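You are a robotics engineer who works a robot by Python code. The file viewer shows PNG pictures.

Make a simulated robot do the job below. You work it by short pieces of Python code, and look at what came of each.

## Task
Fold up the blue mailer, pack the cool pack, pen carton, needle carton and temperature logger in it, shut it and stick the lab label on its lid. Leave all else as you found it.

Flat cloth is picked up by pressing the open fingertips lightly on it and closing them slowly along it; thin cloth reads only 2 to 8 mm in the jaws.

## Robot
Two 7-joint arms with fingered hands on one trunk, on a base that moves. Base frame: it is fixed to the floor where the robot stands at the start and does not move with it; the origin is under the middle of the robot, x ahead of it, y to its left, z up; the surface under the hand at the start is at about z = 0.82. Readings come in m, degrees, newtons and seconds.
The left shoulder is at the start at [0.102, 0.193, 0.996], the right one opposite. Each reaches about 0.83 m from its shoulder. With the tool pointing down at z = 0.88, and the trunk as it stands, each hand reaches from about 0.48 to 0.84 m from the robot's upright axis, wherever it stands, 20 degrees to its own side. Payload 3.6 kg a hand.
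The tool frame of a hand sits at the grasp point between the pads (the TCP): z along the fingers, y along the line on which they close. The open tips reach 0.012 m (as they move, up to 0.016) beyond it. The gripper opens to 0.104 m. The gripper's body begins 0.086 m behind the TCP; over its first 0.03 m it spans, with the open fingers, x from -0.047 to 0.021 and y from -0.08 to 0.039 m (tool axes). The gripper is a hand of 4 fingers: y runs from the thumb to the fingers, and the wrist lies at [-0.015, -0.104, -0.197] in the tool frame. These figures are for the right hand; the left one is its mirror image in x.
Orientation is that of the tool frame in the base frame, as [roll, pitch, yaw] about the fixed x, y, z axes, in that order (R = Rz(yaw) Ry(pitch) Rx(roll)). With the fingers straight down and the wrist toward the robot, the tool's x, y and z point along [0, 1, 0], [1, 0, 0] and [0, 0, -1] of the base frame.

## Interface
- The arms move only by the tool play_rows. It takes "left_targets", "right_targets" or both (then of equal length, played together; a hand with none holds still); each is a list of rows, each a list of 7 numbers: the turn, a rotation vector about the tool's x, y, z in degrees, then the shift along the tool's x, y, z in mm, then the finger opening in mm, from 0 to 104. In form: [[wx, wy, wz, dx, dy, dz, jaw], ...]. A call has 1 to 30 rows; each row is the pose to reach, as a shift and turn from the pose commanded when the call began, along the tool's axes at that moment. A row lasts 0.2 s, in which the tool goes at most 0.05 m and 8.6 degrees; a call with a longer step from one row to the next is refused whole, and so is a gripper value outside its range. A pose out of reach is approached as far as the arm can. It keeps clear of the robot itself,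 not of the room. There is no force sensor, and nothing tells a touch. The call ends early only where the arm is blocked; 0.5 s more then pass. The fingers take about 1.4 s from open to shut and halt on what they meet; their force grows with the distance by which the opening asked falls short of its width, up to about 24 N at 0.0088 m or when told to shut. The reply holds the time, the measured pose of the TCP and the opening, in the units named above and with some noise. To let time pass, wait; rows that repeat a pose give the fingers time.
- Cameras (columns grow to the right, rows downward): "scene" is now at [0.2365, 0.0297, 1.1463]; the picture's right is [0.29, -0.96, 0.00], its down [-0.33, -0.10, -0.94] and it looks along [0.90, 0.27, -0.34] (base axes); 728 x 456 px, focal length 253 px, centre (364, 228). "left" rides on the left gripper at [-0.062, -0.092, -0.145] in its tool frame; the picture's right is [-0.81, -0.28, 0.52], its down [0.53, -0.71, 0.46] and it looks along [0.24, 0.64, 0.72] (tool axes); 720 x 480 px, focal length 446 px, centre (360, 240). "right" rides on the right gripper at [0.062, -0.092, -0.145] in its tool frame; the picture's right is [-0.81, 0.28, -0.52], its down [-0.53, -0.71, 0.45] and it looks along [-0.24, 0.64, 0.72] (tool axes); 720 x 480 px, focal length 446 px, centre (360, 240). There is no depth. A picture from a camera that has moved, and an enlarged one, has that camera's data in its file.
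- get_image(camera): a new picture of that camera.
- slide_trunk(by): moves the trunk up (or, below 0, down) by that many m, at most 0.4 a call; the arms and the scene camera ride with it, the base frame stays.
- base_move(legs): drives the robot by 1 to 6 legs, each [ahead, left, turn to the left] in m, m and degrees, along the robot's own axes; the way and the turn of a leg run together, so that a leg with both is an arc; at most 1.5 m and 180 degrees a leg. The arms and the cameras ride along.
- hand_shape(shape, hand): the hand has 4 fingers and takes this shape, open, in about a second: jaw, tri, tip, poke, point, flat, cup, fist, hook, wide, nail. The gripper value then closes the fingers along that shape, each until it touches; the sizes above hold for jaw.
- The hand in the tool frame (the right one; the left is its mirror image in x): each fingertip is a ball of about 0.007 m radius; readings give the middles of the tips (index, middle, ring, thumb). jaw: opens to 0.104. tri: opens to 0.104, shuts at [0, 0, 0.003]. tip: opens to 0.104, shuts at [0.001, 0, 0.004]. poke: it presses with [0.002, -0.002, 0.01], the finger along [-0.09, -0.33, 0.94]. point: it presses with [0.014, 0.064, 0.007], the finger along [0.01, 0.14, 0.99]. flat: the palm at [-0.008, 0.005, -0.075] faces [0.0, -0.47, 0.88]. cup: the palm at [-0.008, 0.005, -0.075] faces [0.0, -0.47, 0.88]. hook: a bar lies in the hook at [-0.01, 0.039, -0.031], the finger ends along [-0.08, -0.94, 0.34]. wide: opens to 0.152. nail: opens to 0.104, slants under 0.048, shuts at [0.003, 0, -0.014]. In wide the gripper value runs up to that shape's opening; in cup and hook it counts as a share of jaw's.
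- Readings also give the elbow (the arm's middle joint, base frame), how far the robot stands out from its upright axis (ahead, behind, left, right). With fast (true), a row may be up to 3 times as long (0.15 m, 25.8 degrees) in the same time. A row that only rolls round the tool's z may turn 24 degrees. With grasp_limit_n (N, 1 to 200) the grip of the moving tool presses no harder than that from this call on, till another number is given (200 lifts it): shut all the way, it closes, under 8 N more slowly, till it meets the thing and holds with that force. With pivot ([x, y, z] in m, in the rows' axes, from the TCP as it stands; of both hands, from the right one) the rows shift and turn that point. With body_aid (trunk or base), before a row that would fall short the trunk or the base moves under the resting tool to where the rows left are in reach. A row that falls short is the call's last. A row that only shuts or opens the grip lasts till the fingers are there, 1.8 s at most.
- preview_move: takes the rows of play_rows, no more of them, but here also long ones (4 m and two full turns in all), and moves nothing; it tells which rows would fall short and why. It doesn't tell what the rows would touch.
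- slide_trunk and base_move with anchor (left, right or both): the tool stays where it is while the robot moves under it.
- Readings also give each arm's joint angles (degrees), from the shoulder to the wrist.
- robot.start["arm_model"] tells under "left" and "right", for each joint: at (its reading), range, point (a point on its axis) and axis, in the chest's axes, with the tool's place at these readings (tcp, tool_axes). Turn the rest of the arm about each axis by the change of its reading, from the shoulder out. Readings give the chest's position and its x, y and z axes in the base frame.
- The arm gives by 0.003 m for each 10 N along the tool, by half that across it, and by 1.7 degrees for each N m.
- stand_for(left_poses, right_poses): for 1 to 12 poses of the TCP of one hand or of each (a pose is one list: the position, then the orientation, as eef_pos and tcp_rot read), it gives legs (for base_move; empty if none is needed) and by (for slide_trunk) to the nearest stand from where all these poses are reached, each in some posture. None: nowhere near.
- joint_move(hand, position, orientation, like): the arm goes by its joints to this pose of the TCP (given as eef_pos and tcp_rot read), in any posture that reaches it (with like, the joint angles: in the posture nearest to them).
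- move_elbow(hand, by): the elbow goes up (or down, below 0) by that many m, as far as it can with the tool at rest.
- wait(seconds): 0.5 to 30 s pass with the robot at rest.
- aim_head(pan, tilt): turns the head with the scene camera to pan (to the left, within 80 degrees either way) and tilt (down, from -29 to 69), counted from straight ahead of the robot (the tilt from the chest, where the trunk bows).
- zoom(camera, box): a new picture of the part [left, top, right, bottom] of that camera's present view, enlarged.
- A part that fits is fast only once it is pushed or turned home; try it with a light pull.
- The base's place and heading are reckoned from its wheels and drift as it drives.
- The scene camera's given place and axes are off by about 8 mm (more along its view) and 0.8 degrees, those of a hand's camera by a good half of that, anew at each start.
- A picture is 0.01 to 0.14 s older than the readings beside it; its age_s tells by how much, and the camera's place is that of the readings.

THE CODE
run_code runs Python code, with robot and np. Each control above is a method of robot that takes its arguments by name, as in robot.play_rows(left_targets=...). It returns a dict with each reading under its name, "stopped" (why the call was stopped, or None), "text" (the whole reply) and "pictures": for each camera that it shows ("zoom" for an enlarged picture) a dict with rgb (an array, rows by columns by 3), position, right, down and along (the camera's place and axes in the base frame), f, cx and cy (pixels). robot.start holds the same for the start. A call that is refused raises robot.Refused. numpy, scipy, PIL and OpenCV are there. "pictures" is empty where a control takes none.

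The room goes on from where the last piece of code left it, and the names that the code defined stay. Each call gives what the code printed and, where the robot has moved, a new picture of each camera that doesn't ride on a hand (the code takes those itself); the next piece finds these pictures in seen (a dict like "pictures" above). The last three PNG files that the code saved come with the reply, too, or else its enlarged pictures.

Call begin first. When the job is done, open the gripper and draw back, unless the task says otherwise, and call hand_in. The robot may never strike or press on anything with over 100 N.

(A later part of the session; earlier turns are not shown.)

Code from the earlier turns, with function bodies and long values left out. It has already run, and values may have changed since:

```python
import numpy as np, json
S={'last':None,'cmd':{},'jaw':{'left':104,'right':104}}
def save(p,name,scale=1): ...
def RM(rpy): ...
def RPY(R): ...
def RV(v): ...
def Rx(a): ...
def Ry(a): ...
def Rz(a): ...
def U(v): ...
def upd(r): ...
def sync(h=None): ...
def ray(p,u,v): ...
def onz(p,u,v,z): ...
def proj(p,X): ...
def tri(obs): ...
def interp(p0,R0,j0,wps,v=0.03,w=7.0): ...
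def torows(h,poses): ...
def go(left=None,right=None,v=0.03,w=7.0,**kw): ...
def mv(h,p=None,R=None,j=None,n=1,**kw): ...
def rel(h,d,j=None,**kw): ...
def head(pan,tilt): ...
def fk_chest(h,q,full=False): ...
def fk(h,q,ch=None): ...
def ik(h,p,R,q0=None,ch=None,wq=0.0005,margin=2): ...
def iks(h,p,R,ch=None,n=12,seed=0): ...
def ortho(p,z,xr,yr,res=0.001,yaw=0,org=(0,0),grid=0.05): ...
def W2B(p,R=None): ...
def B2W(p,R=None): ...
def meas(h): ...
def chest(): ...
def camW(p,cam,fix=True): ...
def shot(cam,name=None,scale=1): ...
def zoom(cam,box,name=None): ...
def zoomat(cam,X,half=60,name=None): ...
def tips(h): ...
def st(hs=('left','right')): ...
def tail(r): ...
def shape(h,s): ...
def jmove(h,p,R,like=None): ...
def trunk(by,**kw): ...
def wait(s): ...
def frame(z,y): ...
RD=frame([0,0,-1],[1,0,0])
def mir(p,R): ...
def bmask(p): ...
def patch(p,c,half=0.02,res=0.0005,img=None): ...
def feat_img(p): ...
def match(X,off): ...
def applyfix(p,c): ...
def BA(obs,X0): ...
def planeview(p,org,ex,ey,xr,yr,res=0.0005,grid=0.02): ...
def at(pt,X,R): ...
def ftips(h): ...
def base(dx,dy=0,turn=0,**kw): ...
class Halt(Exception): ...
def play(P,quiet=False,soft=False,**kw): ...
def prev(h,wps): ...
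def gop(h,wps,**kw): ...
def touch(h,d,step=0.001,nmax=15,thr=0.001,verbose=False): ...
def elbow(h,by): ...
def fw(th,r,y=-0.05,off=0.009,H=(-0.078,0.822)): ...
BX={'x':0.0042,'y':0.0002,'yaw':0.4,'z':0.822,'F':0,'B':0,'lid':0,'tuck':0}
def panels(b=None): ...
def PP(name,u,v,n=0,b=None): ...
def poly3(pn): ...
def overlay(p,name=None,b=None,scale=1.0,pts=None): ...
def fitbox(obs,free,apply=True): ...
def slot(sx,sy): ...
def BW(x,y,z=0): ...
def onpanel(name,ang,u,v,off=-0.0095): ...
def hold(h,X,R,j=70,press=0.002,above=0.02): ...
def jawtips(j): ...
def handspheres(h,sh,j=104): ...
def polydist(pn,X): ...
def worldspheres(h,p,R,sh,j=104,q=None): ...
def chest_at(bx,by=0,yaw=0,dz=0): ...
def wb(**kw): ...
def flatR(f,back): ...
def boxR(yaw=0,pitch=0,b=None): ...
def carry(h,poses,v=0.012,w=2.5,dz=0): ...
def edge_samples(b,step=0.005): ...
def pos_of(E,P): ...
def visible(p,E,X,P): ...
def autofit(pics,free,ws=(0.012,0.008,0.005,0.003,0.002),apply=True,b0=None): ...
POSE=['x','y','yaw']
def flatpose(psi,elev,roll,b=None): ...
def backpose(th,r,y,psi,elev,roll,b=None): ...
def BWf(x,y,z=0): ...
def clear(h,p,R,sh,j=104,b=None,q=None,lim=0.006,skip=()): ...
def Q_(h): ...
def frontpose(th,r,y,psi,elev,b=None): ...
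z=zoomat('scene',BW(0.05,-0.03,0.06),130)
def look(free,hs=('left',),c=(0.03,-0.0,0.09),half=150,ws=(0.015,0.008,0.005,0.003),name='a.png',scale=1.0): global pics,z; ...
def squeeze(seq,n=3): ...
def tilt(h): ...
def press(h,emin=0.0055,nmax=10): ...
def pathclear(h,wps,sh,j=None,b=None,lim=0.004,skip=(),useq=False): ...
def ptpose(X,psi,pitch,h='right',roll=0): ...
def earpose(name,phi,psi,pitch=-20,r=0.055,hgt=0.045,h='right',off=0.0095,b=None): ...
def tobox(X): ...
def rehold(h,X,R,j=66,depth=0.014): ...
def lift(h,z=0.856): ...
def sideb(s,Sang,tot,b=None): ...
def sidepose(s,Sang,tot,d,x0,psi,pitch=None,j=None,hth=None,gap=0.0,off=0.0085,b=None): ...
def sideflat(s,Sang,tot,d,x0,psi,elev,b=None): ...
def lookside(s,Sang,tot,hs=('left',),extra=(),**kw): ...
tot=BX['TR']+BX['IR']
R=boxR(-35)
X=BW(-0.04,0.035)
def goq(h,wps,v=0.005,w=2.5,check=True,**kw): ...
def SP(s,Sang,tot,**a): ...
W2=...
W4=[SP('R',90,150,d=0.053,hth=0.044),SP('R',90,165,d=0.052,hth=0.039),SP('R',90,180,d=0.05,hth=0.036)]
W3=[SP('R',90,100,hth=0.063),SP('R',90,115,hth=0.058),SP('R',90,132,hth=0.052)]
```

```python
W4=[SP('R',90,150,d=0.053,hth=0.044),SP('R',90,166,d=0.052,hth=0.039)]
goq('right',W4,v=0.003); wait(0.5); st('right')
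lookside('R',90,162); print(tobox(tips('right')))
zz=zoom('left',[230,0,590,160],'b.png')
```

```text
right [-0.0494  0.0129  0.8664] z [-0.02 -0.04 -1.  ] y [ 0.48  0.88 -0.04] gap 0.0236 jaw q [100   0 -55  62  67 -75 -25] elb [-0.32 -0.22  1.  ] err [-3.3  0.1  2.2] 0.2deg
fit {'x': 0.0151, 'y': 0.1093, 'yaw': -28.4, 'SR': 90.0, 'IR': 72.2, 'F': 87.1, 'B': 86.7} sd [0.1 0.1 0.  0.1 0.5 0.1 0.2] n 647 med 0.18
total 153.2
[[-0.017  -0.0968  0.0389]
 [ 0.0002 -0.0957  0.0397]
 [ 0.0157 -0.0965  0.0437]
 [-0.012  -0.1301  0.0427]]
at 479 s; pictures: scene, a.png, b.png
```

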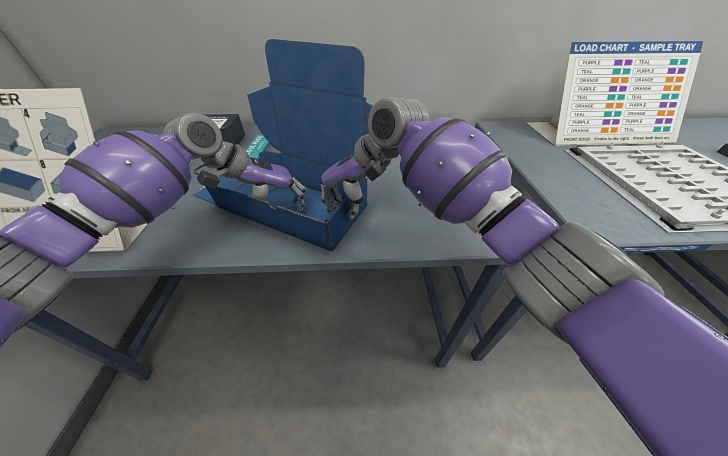

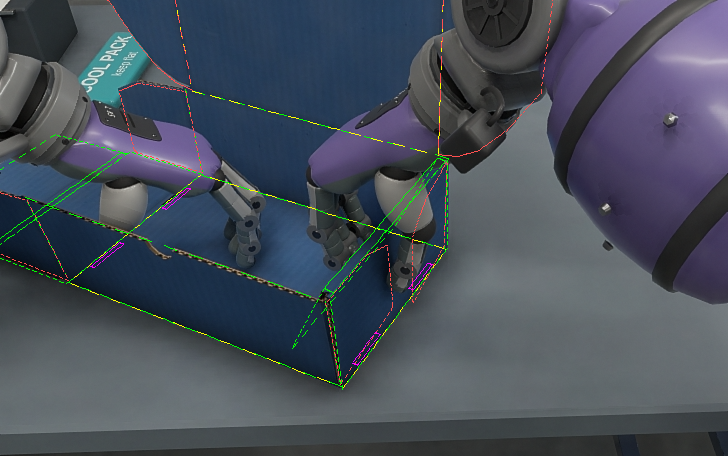

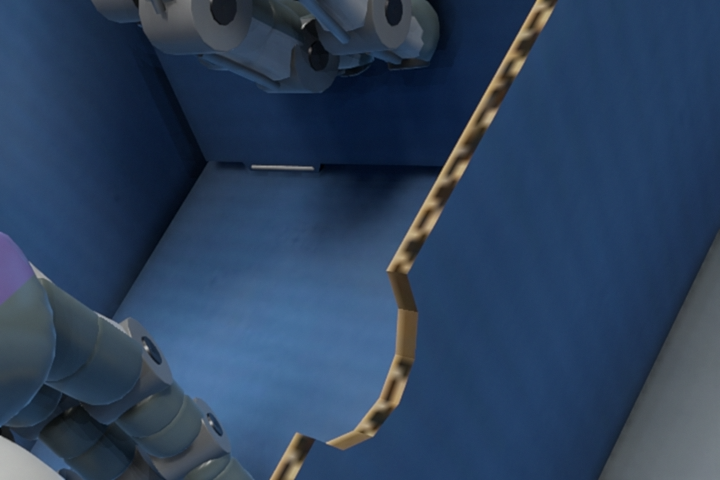

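```python
goq('right',[SP('R',90,180,d=0.05,hth=0.036)],v=0.002); wait(0.7); st('right'); print(tobox(tips('right')))
zz=zoom('left',[280,0,520,130],'a.png')
mv('right',j=2); wait(0.7); st('right'); print(tobox(tips('right')))
zz=zoom('left',[280,0,520,130]); overlay(zz,'b.png',b=sideb('R',90,180))
```

```text
right [-0.0497  0.0101  0.8664] z [-0.02 -0.03 -1.  ] y [ 0.47  0.88 -0.03] gap 0.0208 jaw q [ 99   1 -55  63  67 -75 -25] elb [-0.32 -0.23  1.  ] err [-0.6  2.7  4.9] 0.6deg
[[-0.0159 -0.0993  0.0391]
 [ 0.0007 -0.0998  0.0396]
 [ 0.0186 -0.1001  0.0436]
 [-0.0114 -0.1294  0.0434]]
right [-0.0497  0.0101  0.8664] z [-0.01 -0.03 -1.  ] y [ 0.47  0.88 -0.03] gap 0.0202 jaw q [ 99   1 -55  64  67 -75 -25] elb [-0.32 -0.23  1.  ] err [-0.6  2.7  4.9] 0.7deg
[[-0.0159 -0.0993  0.0391]
 [ 0.0007 -0.0998  0.0396]
 [ 0.0186 -0.1001  0.0436]
 [-0.0114 -0.1294  0.0434]]
at 482 s; pictures: scene, a.png, b.png
```

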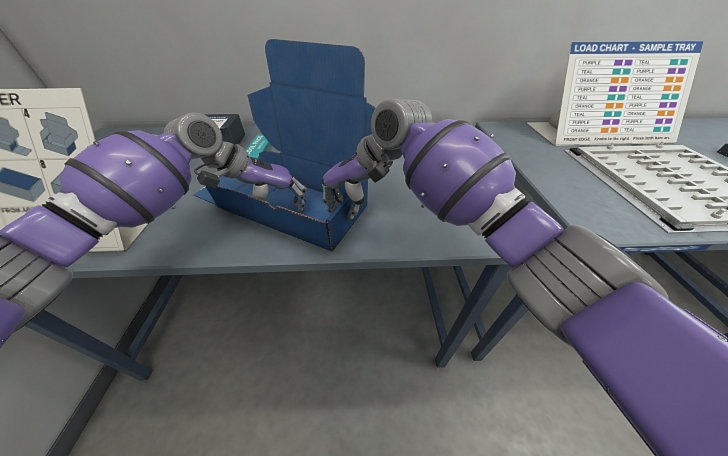

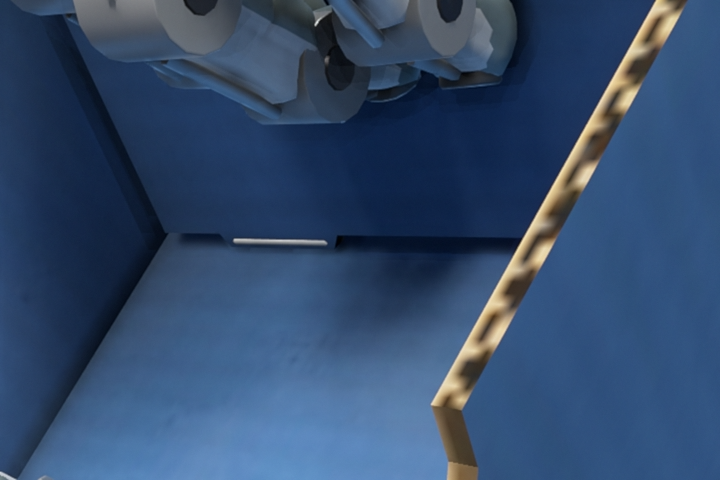

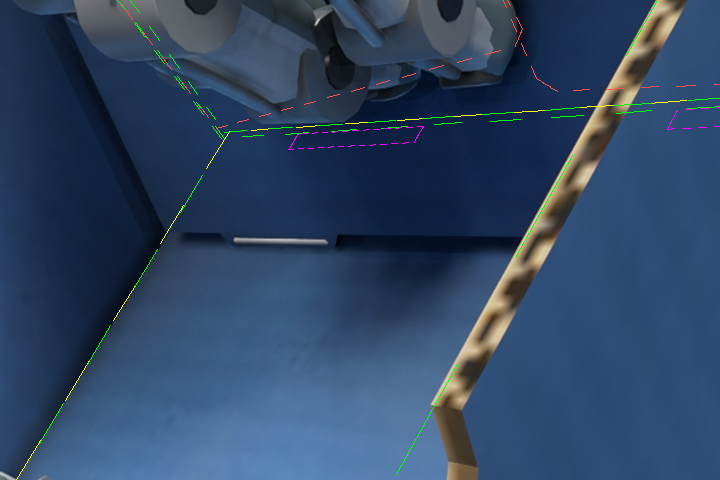

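```python
for hh in (0.001,0.004,0.008):
    print(hh,tobox(onz(zz,281,249,0.822+hh)),tobox(onz(zz,168,233,0.822+hh+0.003)))
for tot in (150,155,160,165): 
    b=sideb('R',90,tot); print(tot,tobox(PP('IR',0.084,0.043,0,b)),proj(zz,PP('IR',0.084,0.043,0,b)),proj(zz,PP('IR',0.0805,0.076,0,b)))
zoomat('scene',BW(-0.078,-0.12,0.075),16,'a.png')
zoomat('right',BW(-0.05,-0.115,0.06),130,'b.png')
```

```text
0.001 [ 0.0437 -0.0909  0.001 ] [ 0.0753 -0.092   0.004 ]
0.004 [ 0.0399 -0.0883  0.004 ] [ 0.0708 -0.0893  0.007 ]
0.008 [ 0.0348 -0.0849  0.008 ] [ 0.0647 -0.0858  0.011 ]
150 [ 0.043  -0.0752  0.0139] [208.7241 267.646 ] [ 92.5398 246.9017]
155 [ 0.043  -0.0817  0.0103] [235.6884 253.7442] [118.0523 234.8846]
160 [ 0.043  -0.0884  0.0072] [260.988  236.9653] [141.9723 220.2375]
165 [ 0.043  -0.0953  0.0047] [284.6135 217.4821] [164.2735 203.1123]
at 482 s; pictures: a.png, b.png
```

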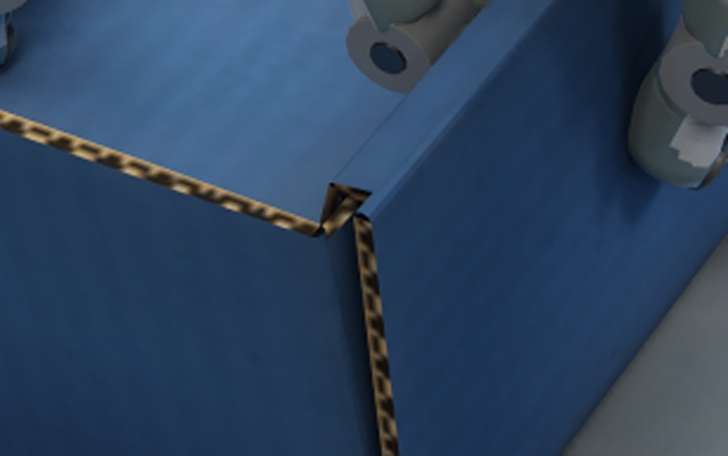

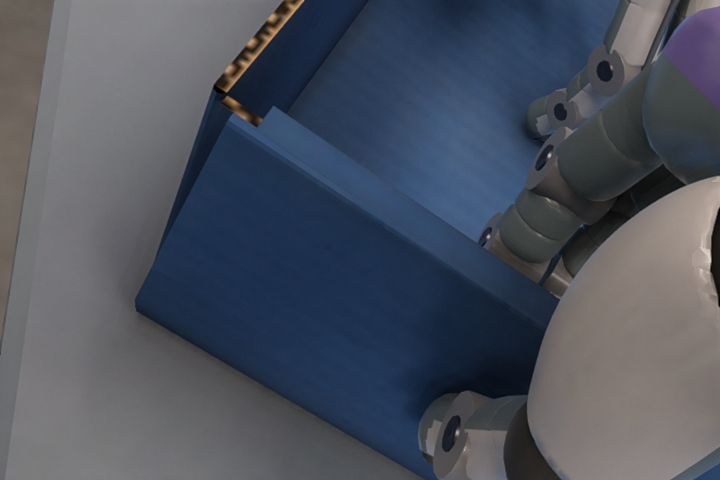

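```python
def tabpos(name='a.png',box=[280,0,520,130],cam='left',s='R'):
    global zz
    zz=zoom(cam,box); a=np.asarray(zz['rgb']).astype(float)
    if name: overlay(zz,name,b=sideb(s,90,180))
for i in range(4):
    rel('right',[0,0,0.003],j=0); wait(0.3); st('right'); print(tobox(tips('right'))[[1,3]].ravel())
tabpos()
```

```text
Traceback (most recent call last):
  File "code103", line 6, in <module>
    rel('right',[0,0,0.003],j=0); wait(0.3); st('right'); print(tobox(tips('right'))[[1,3]].ravel())
                                  ~~~~^^^^^
Refused: 0.3 is not a number from 0.5 to 30
at 482 s; pictures: scene
```

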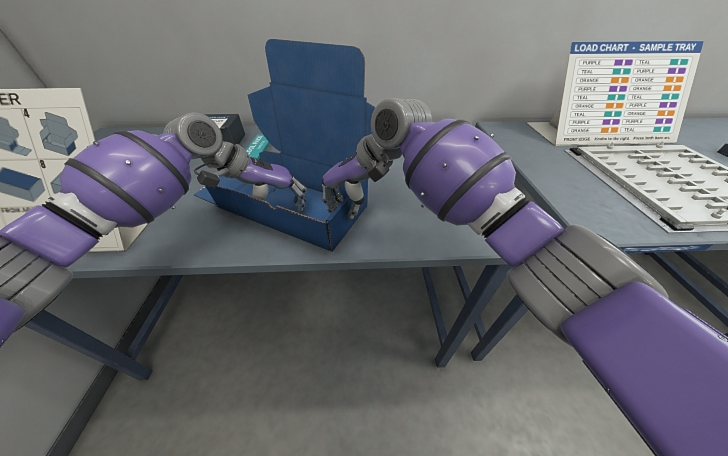

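```python
st('right')
for i in range(3):
    rel('right',[0,0,0.003],j=0); wait(0.5); st('right'); print(tobox(tips('right'))[[1,3]].ravel())
tabpos()
```

```text
right [-0.0501  0.01    0.8667] z [-0.01 -0.03 -1.  ] y [ 0.47  0.88 -0.03] gap 0.0201 jaw q [ 99   1 -55  64  67 -76 -25] elb [-0.32 -0.23  1.  ] err [-1.   2.6  2.2] 0.5deg
right [-0.0519  0.0097  0.8672] z [-0.02 -0.03 -1.  ] y [ 0.47  0.88 -0.04] gap 0.0192 jaw q [100   1 -55  64  67 -76 -25] elb [-0.32 -0.23  1.  ] err [-2.8  2.3 -0.3] 0.4deg
[-0.     -0.1015  0.0406 -0.0121 -0.1305  0.0453]
right [-0.0522  0.0077  0.8679] z [-0.03 -0.04 -1.  ] y [ 0.47  0.88 -0.05] gap 0.016 jaw q [100   1 -55  64  67 -76 -25] elb [-0.32 -0.23  1.  ] err [-3.2  0.4 -2.6] 0.4deg
[-0.0003 -0.1071  0.0426 -0.0122 -0.1323  0.045 ]
right [-0.0508  0.0063  0.8729] z [-0.02 -0.04 -1.  ] y [ 0.48  0.88 -0.04] gap 0.0074 jaw q [100   1 -55  64  67 -76 -24] elb [-0.32 -0.23  1.  ] err [-1.8 -1.  -0.6] 0.1deg
[ 0.0014 -0.11    0.0456 -0.01   -0.1286  0.0497]
at 486 s; pictures: scene, a.png
```

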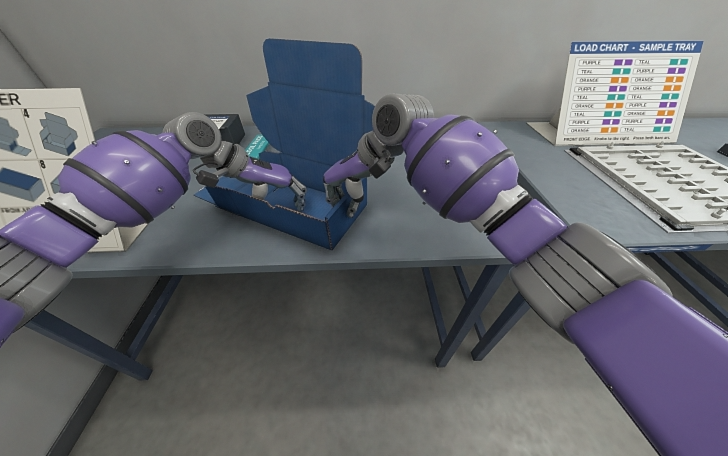

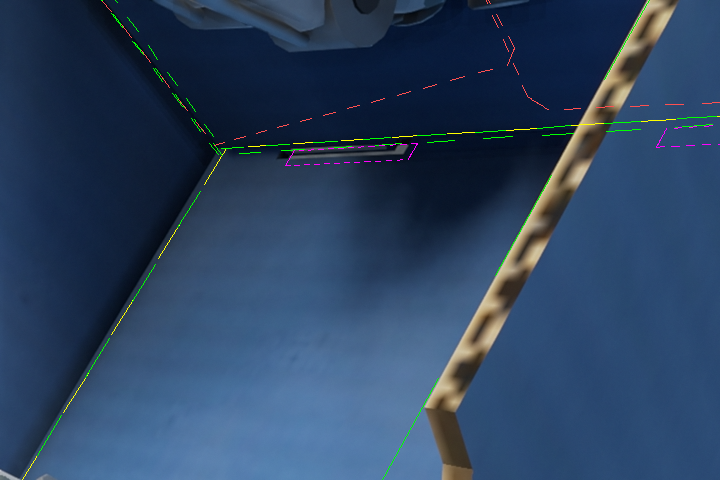

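```python
zoom('left',[340,20,460,80],'a.png')
rel('right',[0,0,-0.006],j=0,v=0.002); wait(0.5); st('right')
rel('right',[0,0,0.004],j=0,v=0.002)
mv('right',j=40); wait(1.0); st('right')
zoom('left',[340,20,460,80],'b.png')
rel('right',[0,0,0.075],v=0.015); gop('right',[(BW(-0.03,-0.2,0.17),boxR(80,-15),40)])
lookside('R',90,180,hs=('left','right'),name='c.png')
```

```text
right [-0.0515  0.0069  0.8686] z [-0.02 -0.04 -1.  ] y [ 0.48  0.88 -0.04] gap 0.0066 jaw q [100   1 -55  64  67 -76 -25] elb [-0.32 -0.23  1.  ] err [-2.4 -0.4  1.1] 0.0deg
right [-0.0515  0.0071  0.8744] z [-0.02 -0.04 -1.  ] y [ 0.48  0.88 -0.04] gap 0.0394 jaw q [101   2 -56  64  69 -76 -24] elb [-0.32 -0.24  1.01] err [-2.5 -0.2  2.9] 0.1deg
fit {'x': 0.0142, 'y': 0.11, 'yaw': -28.9, 'SR': 88.5, 'IR': 86.1, 'F': 87.9, 'B': 86.9} sd [0.1 0.1 0.  0.1 0.3 0.1 0. ] n 1189 med 0.28
total 176.1
at 494 s; pictures: scene, a.png, b.png, c.png
```

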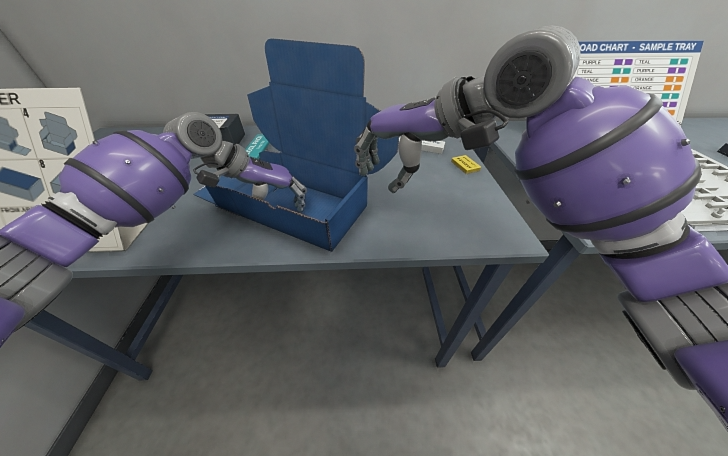

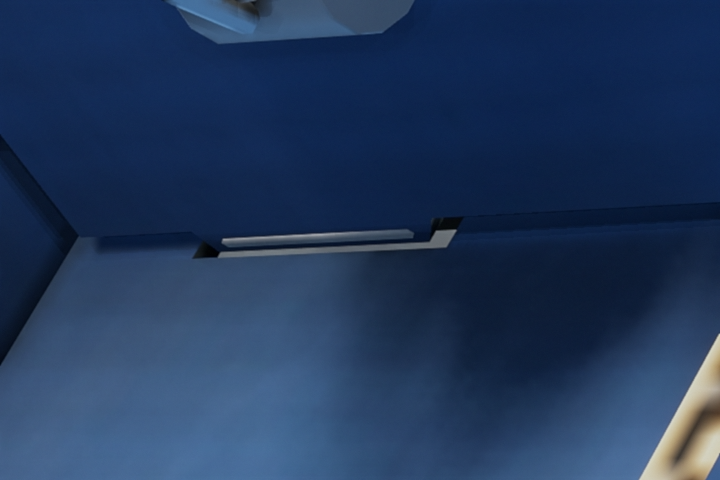

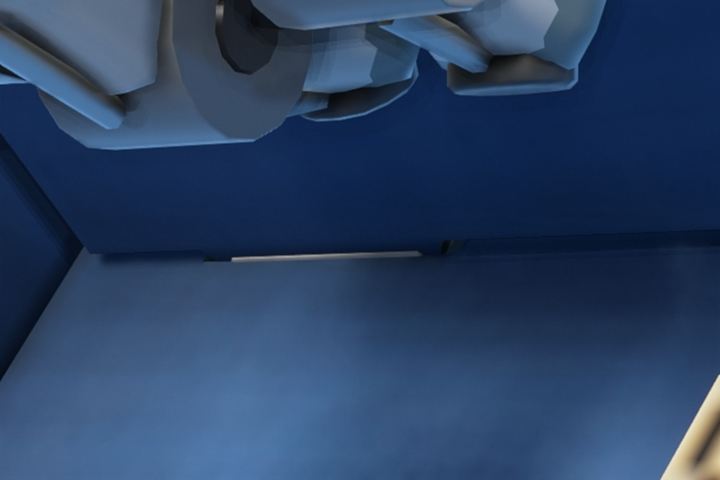

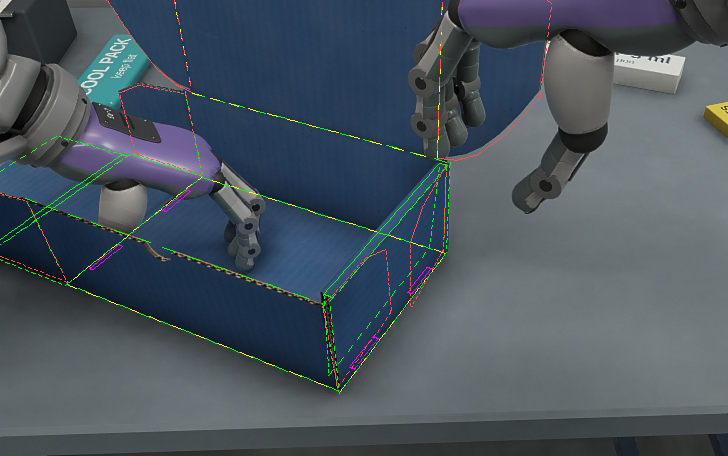

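```python
BX.update(sideb('R',89,180))
R=boxR(90,0); j=30; pt=np.array([-0.003,j/2000+0.007,0.004])
Xt=BW(-0.003,-0.1215,0.086+0.007)
gop('right',[(at(pt,Xt+[0,0,0.03],R),R,j),(at(pt,Xt+[0,0,0.006],R),R,j)],v=0.015); st('right'); print(tobox(tips('right')))
e=Xt[:2]-tips('right')[:2].mean(0)[:2]; print(e); rel('right',[e[0],e[1],0])
zoom('left',[340,20,460,80],'a.png')
rel('right',[0,0,-0.018],v=0.003); wait(0.5); st('right'); print(tobox(tips('right')))
zoom('left',[340,20,460,80],'b.png')
rel('right',[0,0,0.04],v=0.008); wait(0.5)
zoom('left',[340,20,460,80],'c.png')
```

```text
right [-0.0631 -0.0137  0.9263] z [ 0.    0.01 -1.  ] y [0.48 0.88 0.01] gap 0.0292 jaw q [102   6 -52  72  71 -80 -20] elb [-0.32 -0.26  1.01] err [-2.6 -1.   1.3] 0.4deg
[[-0.0136 -0.1243  0.1004]
 [ 0.0029 -0.1228  0.1005]
 [ 0.0193 -0.1238  0.1046]
 [-0.0084 -0.1674  0.1005]]
[0.0031 0.0007]
right [-0.0588 -0.0092  0.9168] z [ 0.01  0.02 -1.  ] y [0.48 0.88 0.02] gap 0.0304 jaw q [102   6 -53  71  71 -78 -22] elb [-0.33 -0.26  1.01] err [-1.4  2.9  9.8] 1.4deg
[[-0.0129 -0.12    0.0925]
 [ 0.0049 -0.1185  0.0908]
 [ 0.0207 -0.1177  0.0955]
 [-0.0064 -0.163   0.091 ]]
at 500 s; pictures: scene, a.png, b.png, c.png
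```

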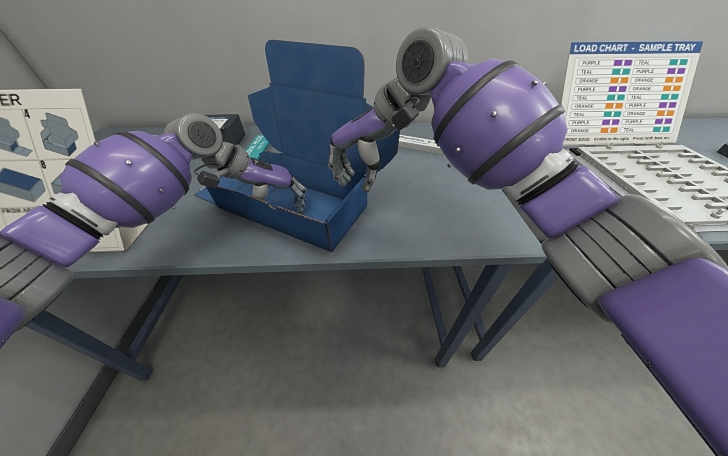

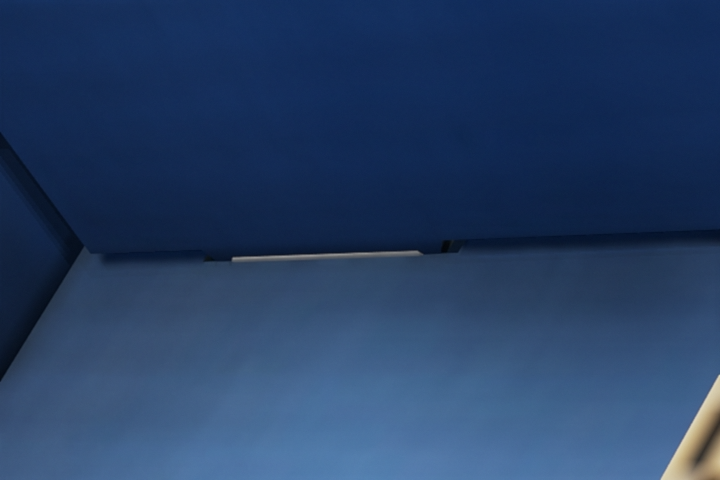

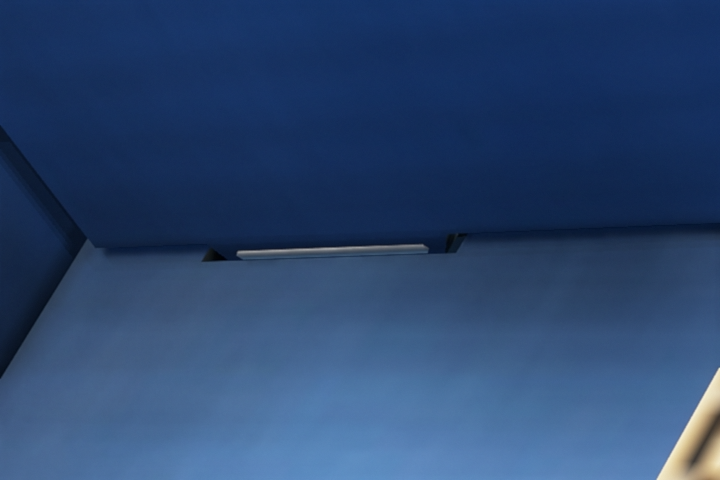

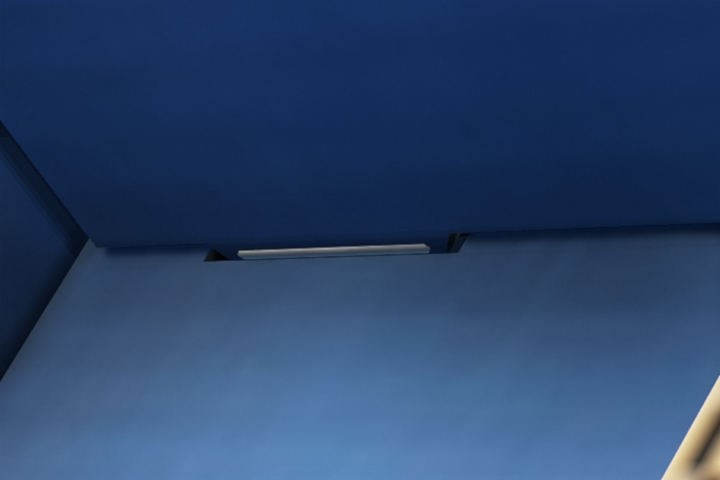

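```python
lift('left'); go(left=[(BW(-0.015,0.035,0.04),None,50),(BW(-0.015,0.035,0.125),None,50)],v=0.015)
gop('left',[([-0.12,0.27,1.02],Rz(-35)@Ry(-15)@RD,50)])
gop('right',[([-0.15,-0.15,1.02],Rz(25)@Ry(-10)@RD,40)])
base(0.0,-0.02,13); head(0,45); st()
look(POSE+['F','B','lid','SR','eFL','eBL'],hs=(),c=(0,0.03,0.07),half=110,ws=(0.012,0.008,0.005,0.003),scale=1.5)
R=boxR(0,-8); X=PP('F',0.056,0.035,-0.001)
W=[(X+[-0.01,0,0.1],R,40),(X+[0,0,0.05],R,40),(X,R,40)]
print(pathclear('right',W,'jaw')); print(prev('right',W))
```

```text
base at [-0.6497  0.0021] 0.29999999999999893  None
head [0.1, 44.9] 
left [-0.1941  0.3613  1.0226] z [ 0.24 -0.09 -0.97] y [ 0.9  -0.36  0.26] gap 0.0485 jaw q [ 79 108 -40 121 108 -39  -4] elb [-0.61  0.5   1.17] err [ 0.   0.1 -0.2] 0.1deg
right [-0.1252 -0.052   1.0218] z [ 0.14  0.11 -0.98] y [0.77 0.61 0.18] gap 0.0396 jaw q [ 98  34 -39 118  62 -89  26] elb [-0.32 -0.35  1.01] err [ 0.2  0.1 -0.2] 0.0deg
fit {'x': 0.0142, 'y': 0.1107, 'yaw': -28.7, 'F': 87.0, 'B': 87.6, 'lid': -2.0, 'SR': 87.9, 'eFL': -1.6, 'eBL': 0.5} sd [0.1 0.1 0.  0.1 0.1 0.1 0.1 0.2 0.3] n 794 med 0.19
{}
[14 rows] every row is in reach
at 510 s; pictures: scene, a.png
```

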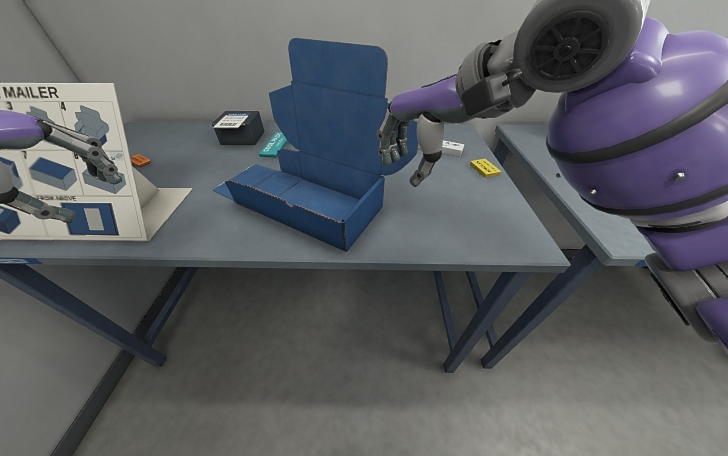

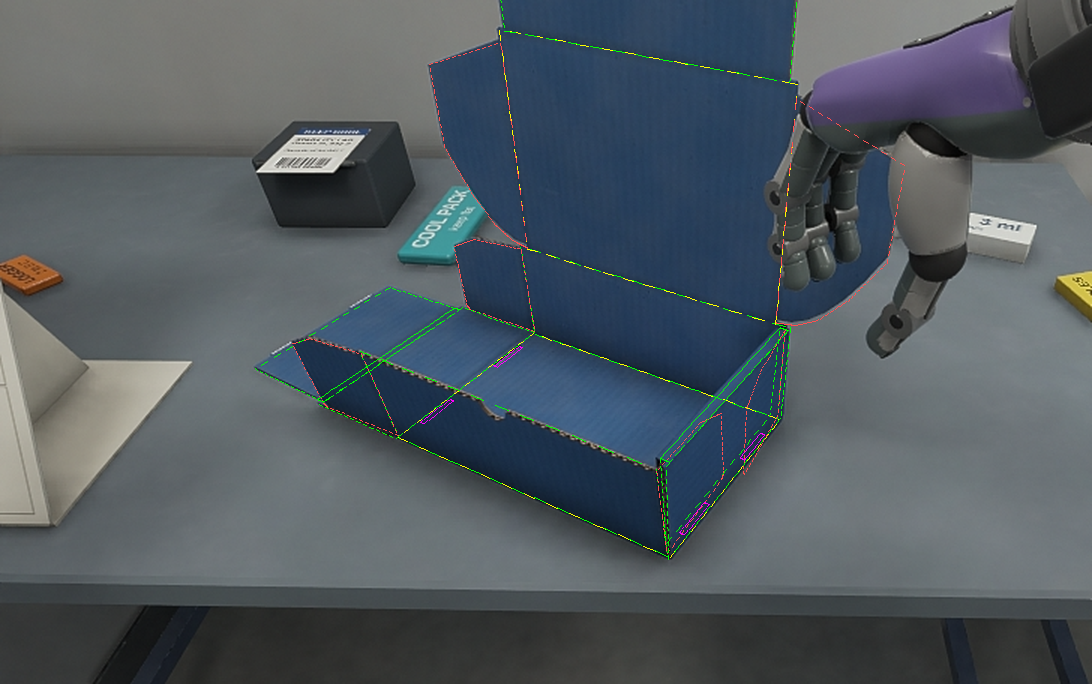

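```python
elbow('left',-0.15)
go(right=W,v=0.02); mv('right',j=0,grasp_limit_n=12); st('right')
carry('right',[(0.0,0.07,-20),(0.005,0.0,0),(0.015,-0.06,18),(0.022,-0.1,33)],v=0.012,w=2.5,dz=0.001); st('right')
z=zoomat('scene',BW(0,0.05,0.06),130,'a.png'); p=shot('left','b.png')
```

```text
elbow [-0.59  0.51  1.08] left hand out of reach, approached as far as the arm can: row 1
right [-0.0778  0.1226  0.8789] z [ 0.12 -0.07 -0.99] y [ 0.87 -0.47  0.14] gap 0.0001 jaw q [ 119  -10  -94   73   45 -102  108] elb [-0.26 -0.11  1.08] err [-0.2  1.6  1. ] 0.1deg
right [-0.0316 -0.174   0.8804] z [ 0.11  0.08 -0.99] y [0.83 0.54 0.14] gap 0.0001 jaw q [ 126   54 -102   96   81  -36   14] elb [-0.36 -0.43  1.11] err [-1.   1.9  1.5] 0.3deg
at 525 s; pictures: scene, a.png, b.png
```

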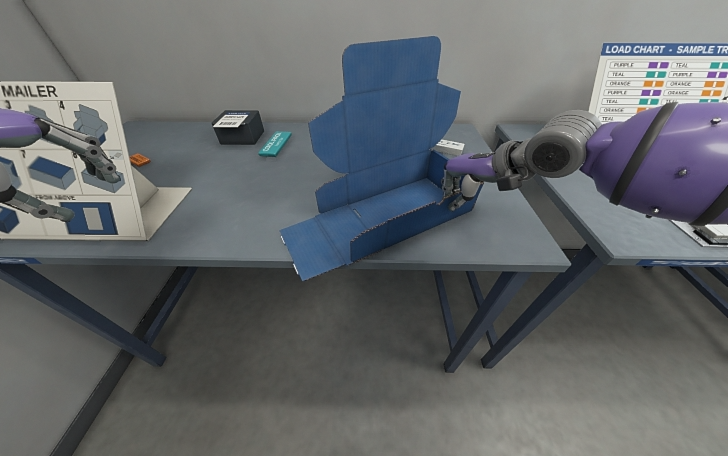

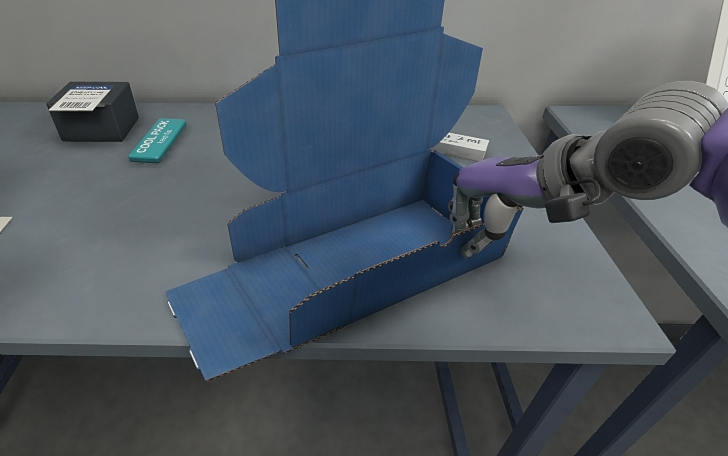

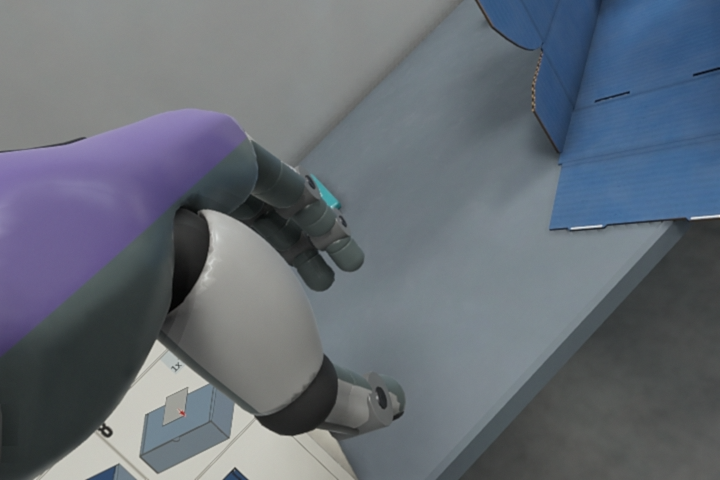

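```python
sync('left'); mv('right',j=40,grasp_limit_n=200); rel('right',[0,0,0.07],v=0.02); rel('right',[-0.03,0,0.03]); elbow('right',-0.08); sync('right')
base(-0.01,-0.02,13); head(-10,45); st()
look(POSE,hs=(),c=(0,0.03,0.07),half=110,ws=(0.025,0.015,0.008,0.005,0.003),name=None)
look(POSE+['F','B','lid','SL','eFL','eBL'],hs=('right',),c=(0,0.03,0.07),half=110,ws=(0.005,0.003))
print(PP('IL',0.0805,0.076))
R=boxR(28)
W=[(BW(-0.02,0.02,0.14),R,50),(BW(-0.012,0.03,0.06),R,56),(BW(-0.012,0.03,0.03),R,60)]
print(pathclear('right',W,'jaw',lim=0.01)); print(prev('right',W))
```

```text
elbow [-0.37 -0.43  1.07] 
base at [-0.6578 -0.0189] 13.1  None
head [-10.0, 44.9] 
left [-0.2935  0.4339  1.022 ] z [ 0.26 -0.04 -0.97] y [ 0.95 -0.15  0.26] gap 0.0485 jaw q [ 164  101 -109  121   94  -60    1] elb [-0.71  0.49  1.07] err [-0.1  0.  -0.1] 0.0deg
right [-0.0437 -0.0595  0.9801] z [ 0.09  0.1  -0.99] y [0.69 0.71 0.14] gap 0.0393 jaw q [108  56 -60 104  77 -65  13] elb [-0.29 -0.38  1.07] err [ 0.1  0.2 -0.2] 0.0deg
fit {'x': 0.021, 'y': -0.1021, 'yaw': 29.6} sd [0.1 0.1 0. ] n 773 med 0.26
fit {'x': 0.0207, 'y': -0.1025, 'yaw': 29.7, 'F': 87.4, 'B': 86.6, 'lid': -1.4, 'SL': 0.6, 'eFL': -1.4, 'eBL': 1.0} sd [0.1 0.1 0.  0.1 0.1 0.2 0.1 0.3 0.3] n 1234 med 0.28
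[-0.1916  0.1166  0.8238]
{}
[7 rows] every row is in reach
at 532 s; pictures: scene, a.png
```

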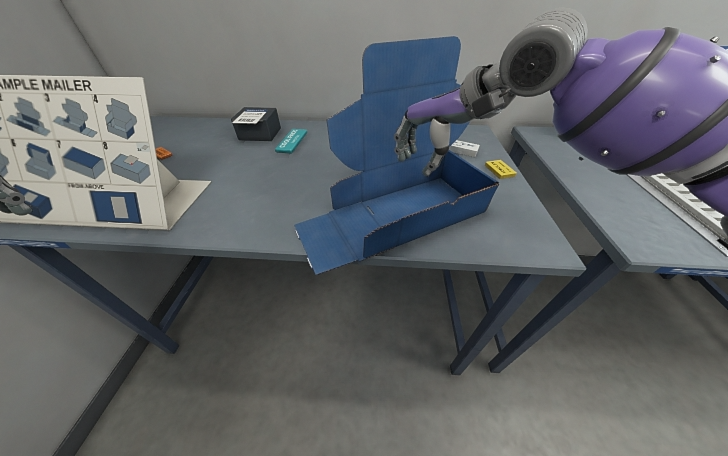

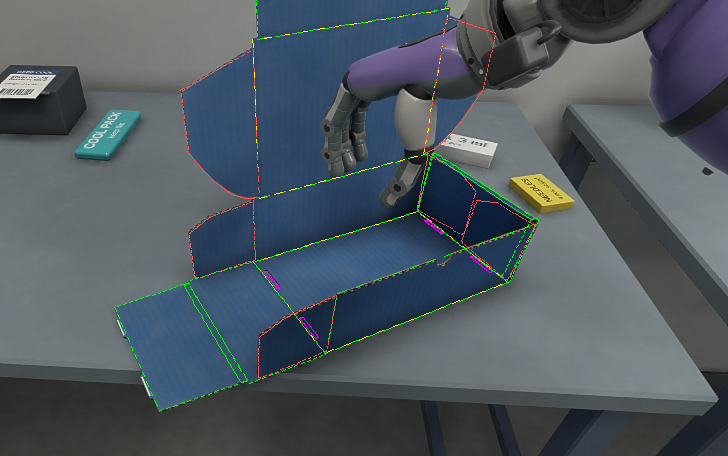

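```python
go(right=W,v=0.02); rehold('right',BW(-0.012,0.03),R,60,depth=0.012)
X=BW(-0.033,0.03); X[2]=0.82; go(right=[(X,R,60)],v=0.004)
def jcheck(h,p,R,like,sh='jaw',j=60):
    q,ep,er=ik(h,p,R,like); q0=Q_(h); print('goal',q.round(),round(ep,1))
    for t in np.linspace(0,1,7):
        qq=q0+(q-q0)*t; p_,R_,pts=fk(h,qq); print('   ',p_.round(2),pts[3].round(2),clear(h,p_,R_,sh,j,q=qq,lim=0.03))
    return q
tp,tR=ptpose(BW(-0.09,0.26,0.15),-85,-20,'left')
q=jcheck('left',tp,tR,[70,40,-40,125,60,-60,0])
```

```text
right [-0.0026 -0.0794  0.8351] z [ 0.  0. -1.] y [0.54 0.84 0.  ] gap 0.0587 jaw q [ 97  48 -64  81  84 -58 -19] elb [-0.28 -0.35  1.02] err [ 2.   2.9 13.1] 0.3deg
goal [ 77.  43. -33. 121.  82. -67. -11.] 0.0
    [-0.29  0.43  1.02] [-0.71  0.49  1.08] {}
    [-0.27  0.41  1.02] [-0.67  0.5   1.11] {}
    [-0.24  0.36  1.02] [-0.62  0.5   1.12] {}
    [-0.22  0.3   1.  ] [-0.57  0.5   1.11] {}
    [-0.21  0.24  0.98] [-0.52  0.48  1.07] {}
    [-0.21  0.18  0.96] [-0.49  0.46  1.01] {}
    [-0.21  0.14  0.95] [-0.49  0.43  0.95] {}
at 538 s; pictures: scene
```

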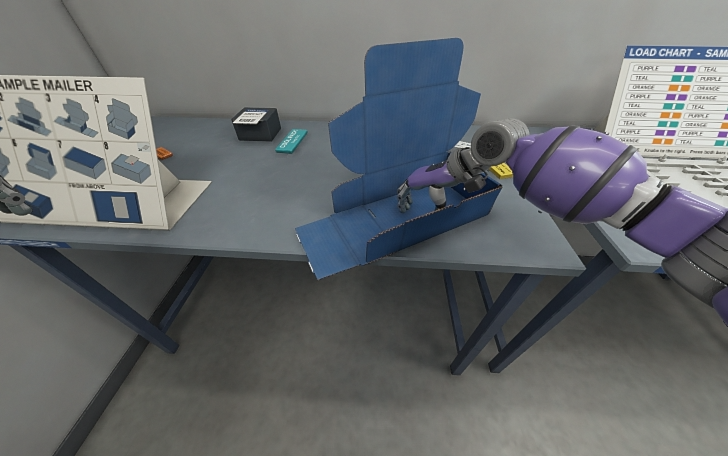

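```python
jmove('left',tp,tR,q); shape('left','point'); mv('left',j=104); wait(0.5); print(ftips('left')[0]); st()
look(POSE+['F','B','lid'],hs=('right',),c=(0,0.05,0.06),half=90,ws=(0.015,0.008,0.005,0.003))
print(tobox(tips('right'))); print(clear('right',*meas('right'),'jaw',60,lim=0.012,skip=('base','table')))
```

```text
jmove  None
left point [[-0.014, 0.0623, -0.0002], [0.0099, -0.0079, -0.052], [0.0247, -0.0099, -0.0586], [-0.0178, 0.0329, -0.0275]] 0.0 
[-0.014   0.0623 -0.0002]
left [-0.2084  0.1352  0.9515] z [ 0.2  -0.28 -0.94] y [ 0.53 -0.77  0.34] gap 0.0 point q [ 77  43 -33 121  82 -67 -12] elb [-0.49  0.43  0.95] err [-0.7 -0.2  0.9] 0.1deg
right [-0.0229 -0.0896  0.8343] z [ 0.01  0.   -1.  ] y [0.54 0.84 0.01] gap 0.0582 jaw q [ 96  52 -64  87  84 -57 -16] elb [-0.29 -0.37  1.02] err [-0.1  3.1 14.3] 0.5deg
fit {'x': 0.0091, 'y': -0.1066, 'yaw': 29.9, 'F': 87.8, 'B': 86.2, 'lid': -1.3} sd [0.1 0.1 0.  0.1 0.1 0.2] n 911 med 0.32
[[ 0.0091  0.0518  0.0087]
 [ 0.0174  0.0378  0.0092]
 [ 0.0265  0.0223  0.013 ]
 [-0.0564  0.0141  0.0088]]
{}
at 545 s; pictures: scene, a.png
```

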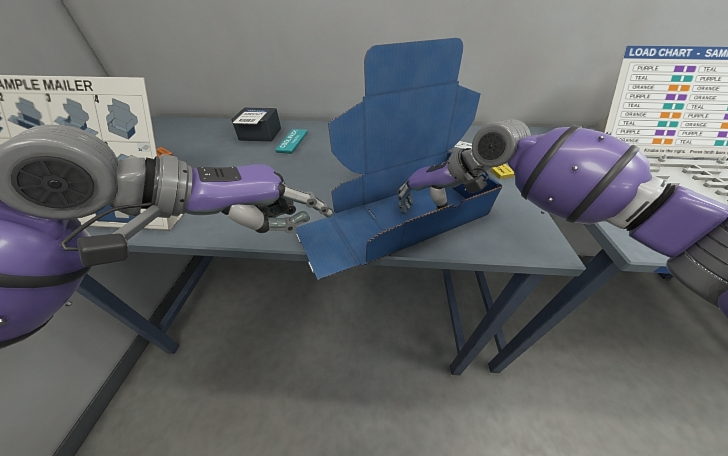

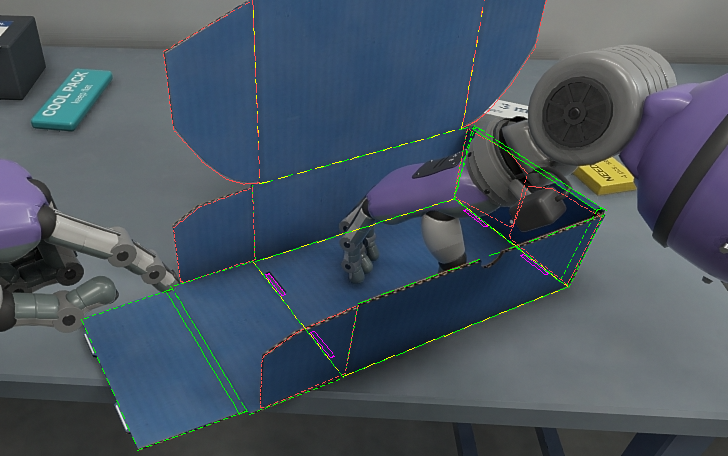

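```python
lift('right',0.845); go(right=[(BW(-0.028,0.03,0.023),boxR(28),60)],v=0.004); rehold('right',BW(-0.028,0.03),boxR(28),60,depth=0.014)
look(POSE+['F','B'],hs=('right',),c=(0,0.05,0.06),half=90,ws=(0.008,0.005,0.003),name=None); print(tobox(tips('right'))[3])
kl=dict(r=0.062,hgt=0.033,h='left')
p0=earpose('eFL',-16,-80,**kl)[0]
W=[(p0[0]+[0,0,0.08],p0[1]),p0]
print(pathclear('left',W,'point',lim=0.008)); 
gop('left',W,v=0.02)
gop('left',[earpose('eFL',phi,-psi,**kl)[0] for phi,psi in ((0,80),(15,82),(30,84),(45,86))],v=0.005,w=3); st()
BX['eFL']=42; look(POSE+['eFL','F'],hs=('left','right'),c=(0,0.08,0.05),half=70)
```

```text
right [-0.0295 -0.0912  0.8337] z [ 0.  0. -1.] y [0.53 0.85 0.01] gap 0.0606 jaw q [ 95  53 -64  89  84 -57 -16] elb [-0.29 -0.37  1.02] err [ 0.7  3.3 13.7] 0.3deg
fit {'x': 0.0092, 'y': -0.1069, 'yaw': 29.8, 'F': 87.7, 'B': 86.0} sd [0.1 0.1 0.  0.1 0.1] n 904 med 0.30
[-0.0612  0.0139  0.0088]
{}
left [-0.1363  0.0756  0.835 ] z [ 0.19 -0.28 -0.94] y [ 0.52 -0.78  0.34] gap 0.0959 point q [ 75  30 -47 102  72 -55 -23] elb [-0.45  0.37  0.91] err [ 0.5 -1.1  0.2] 0.2deg
right [-0.0296 -0.0916  0.8337] z [ 0.01 -0.   -1.  ] y [0.53 0.85 0.  ] gap 0.0583 jaw q [ 95  53 -64  89  83 -58 -16] elb [-0.3  -0.37  1.02] err [ 0.6  2.9 13.7] 0.5deg
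fit {'x': 0.0092, 'y': -0.1065, 'yaw': 29.8, 'eFL': 45.1, 'F': 86.9} sd [0.1 0.1 0.  0.3 0.1] n 1118 med 0.27
at 554 s; pictures: scene, a.png
```

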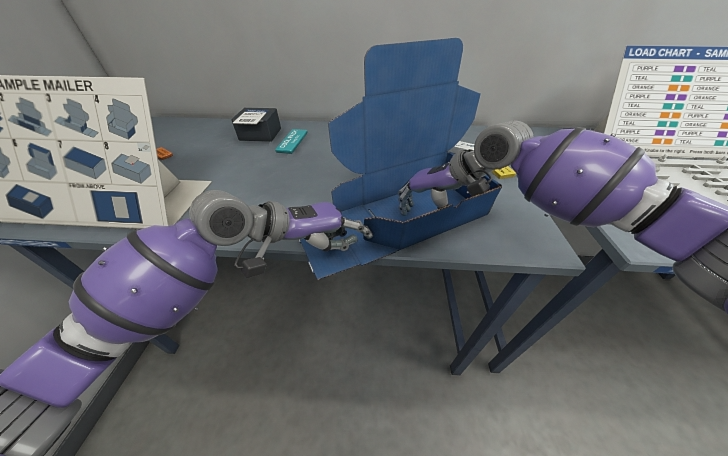

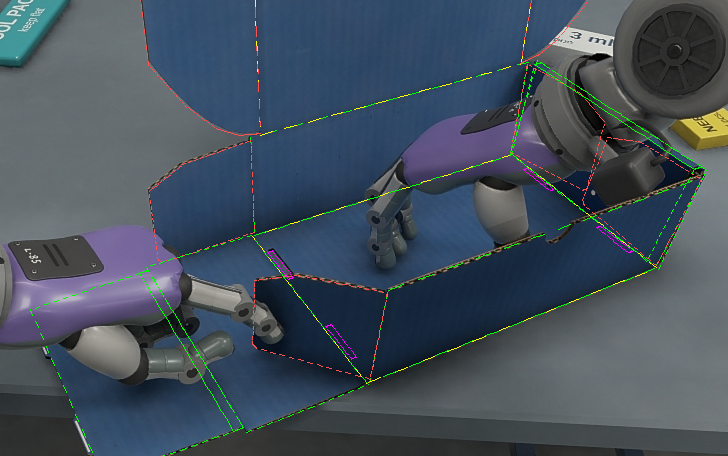

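```python
gop('left',[earpose('eFL',phi,-psi,**kl)[0] for phi,psi in ((60,88),(75,90),(95,93),(115,97),(133,100))],v=0.005,w=3); st('left')
BX['eFL']=132; look(['eFL','F'],hs=('left','right'),c=(0,0.08,0.05),half=70,name=None)
go(left=[earpose('eFL',phi,-psi,**kl)[0] for phi,psi in ((115,97),(95,93),(75,90),(62,88))],v=0.006,w=3); wait(0.5)
gop('left',[ptpose(BW(-0.03,0.24,0.06),-88,-20,'left'),ptpose(BW(-0.05,0.33,0.15),-88,-20,'left')],v=0.025)
BX['eFL']=90; look(POSE+['eFL','F'],hs=('left','right'),c=(0,0.08,0.05),half=70)
```

```text
left [-0.068   0.0134  0.8367] z [ 0.12 -0.33 -0.94] y [ 0.33 -0.88  0.35] gap 0.0 point q [ 87  11 -48  70  85 -62 -49] elb [-0.37  0.28  0.94] err [-0.4  0.7  0.6] 0.6deg
fit {'eFL': 133.7, 'F': 86.8} sd [0.2 0.1] n 1039 med 0.45
fit {'x': 0.0088, 'y': -0.1074, 'yaw': 29.7, 'eFL': 89.5, 'F': 87.8} sd [0.1 0.1 0.  0.3 0.1] n 1451 med 0.42
at 566 s; pictures: scene, a.png
```

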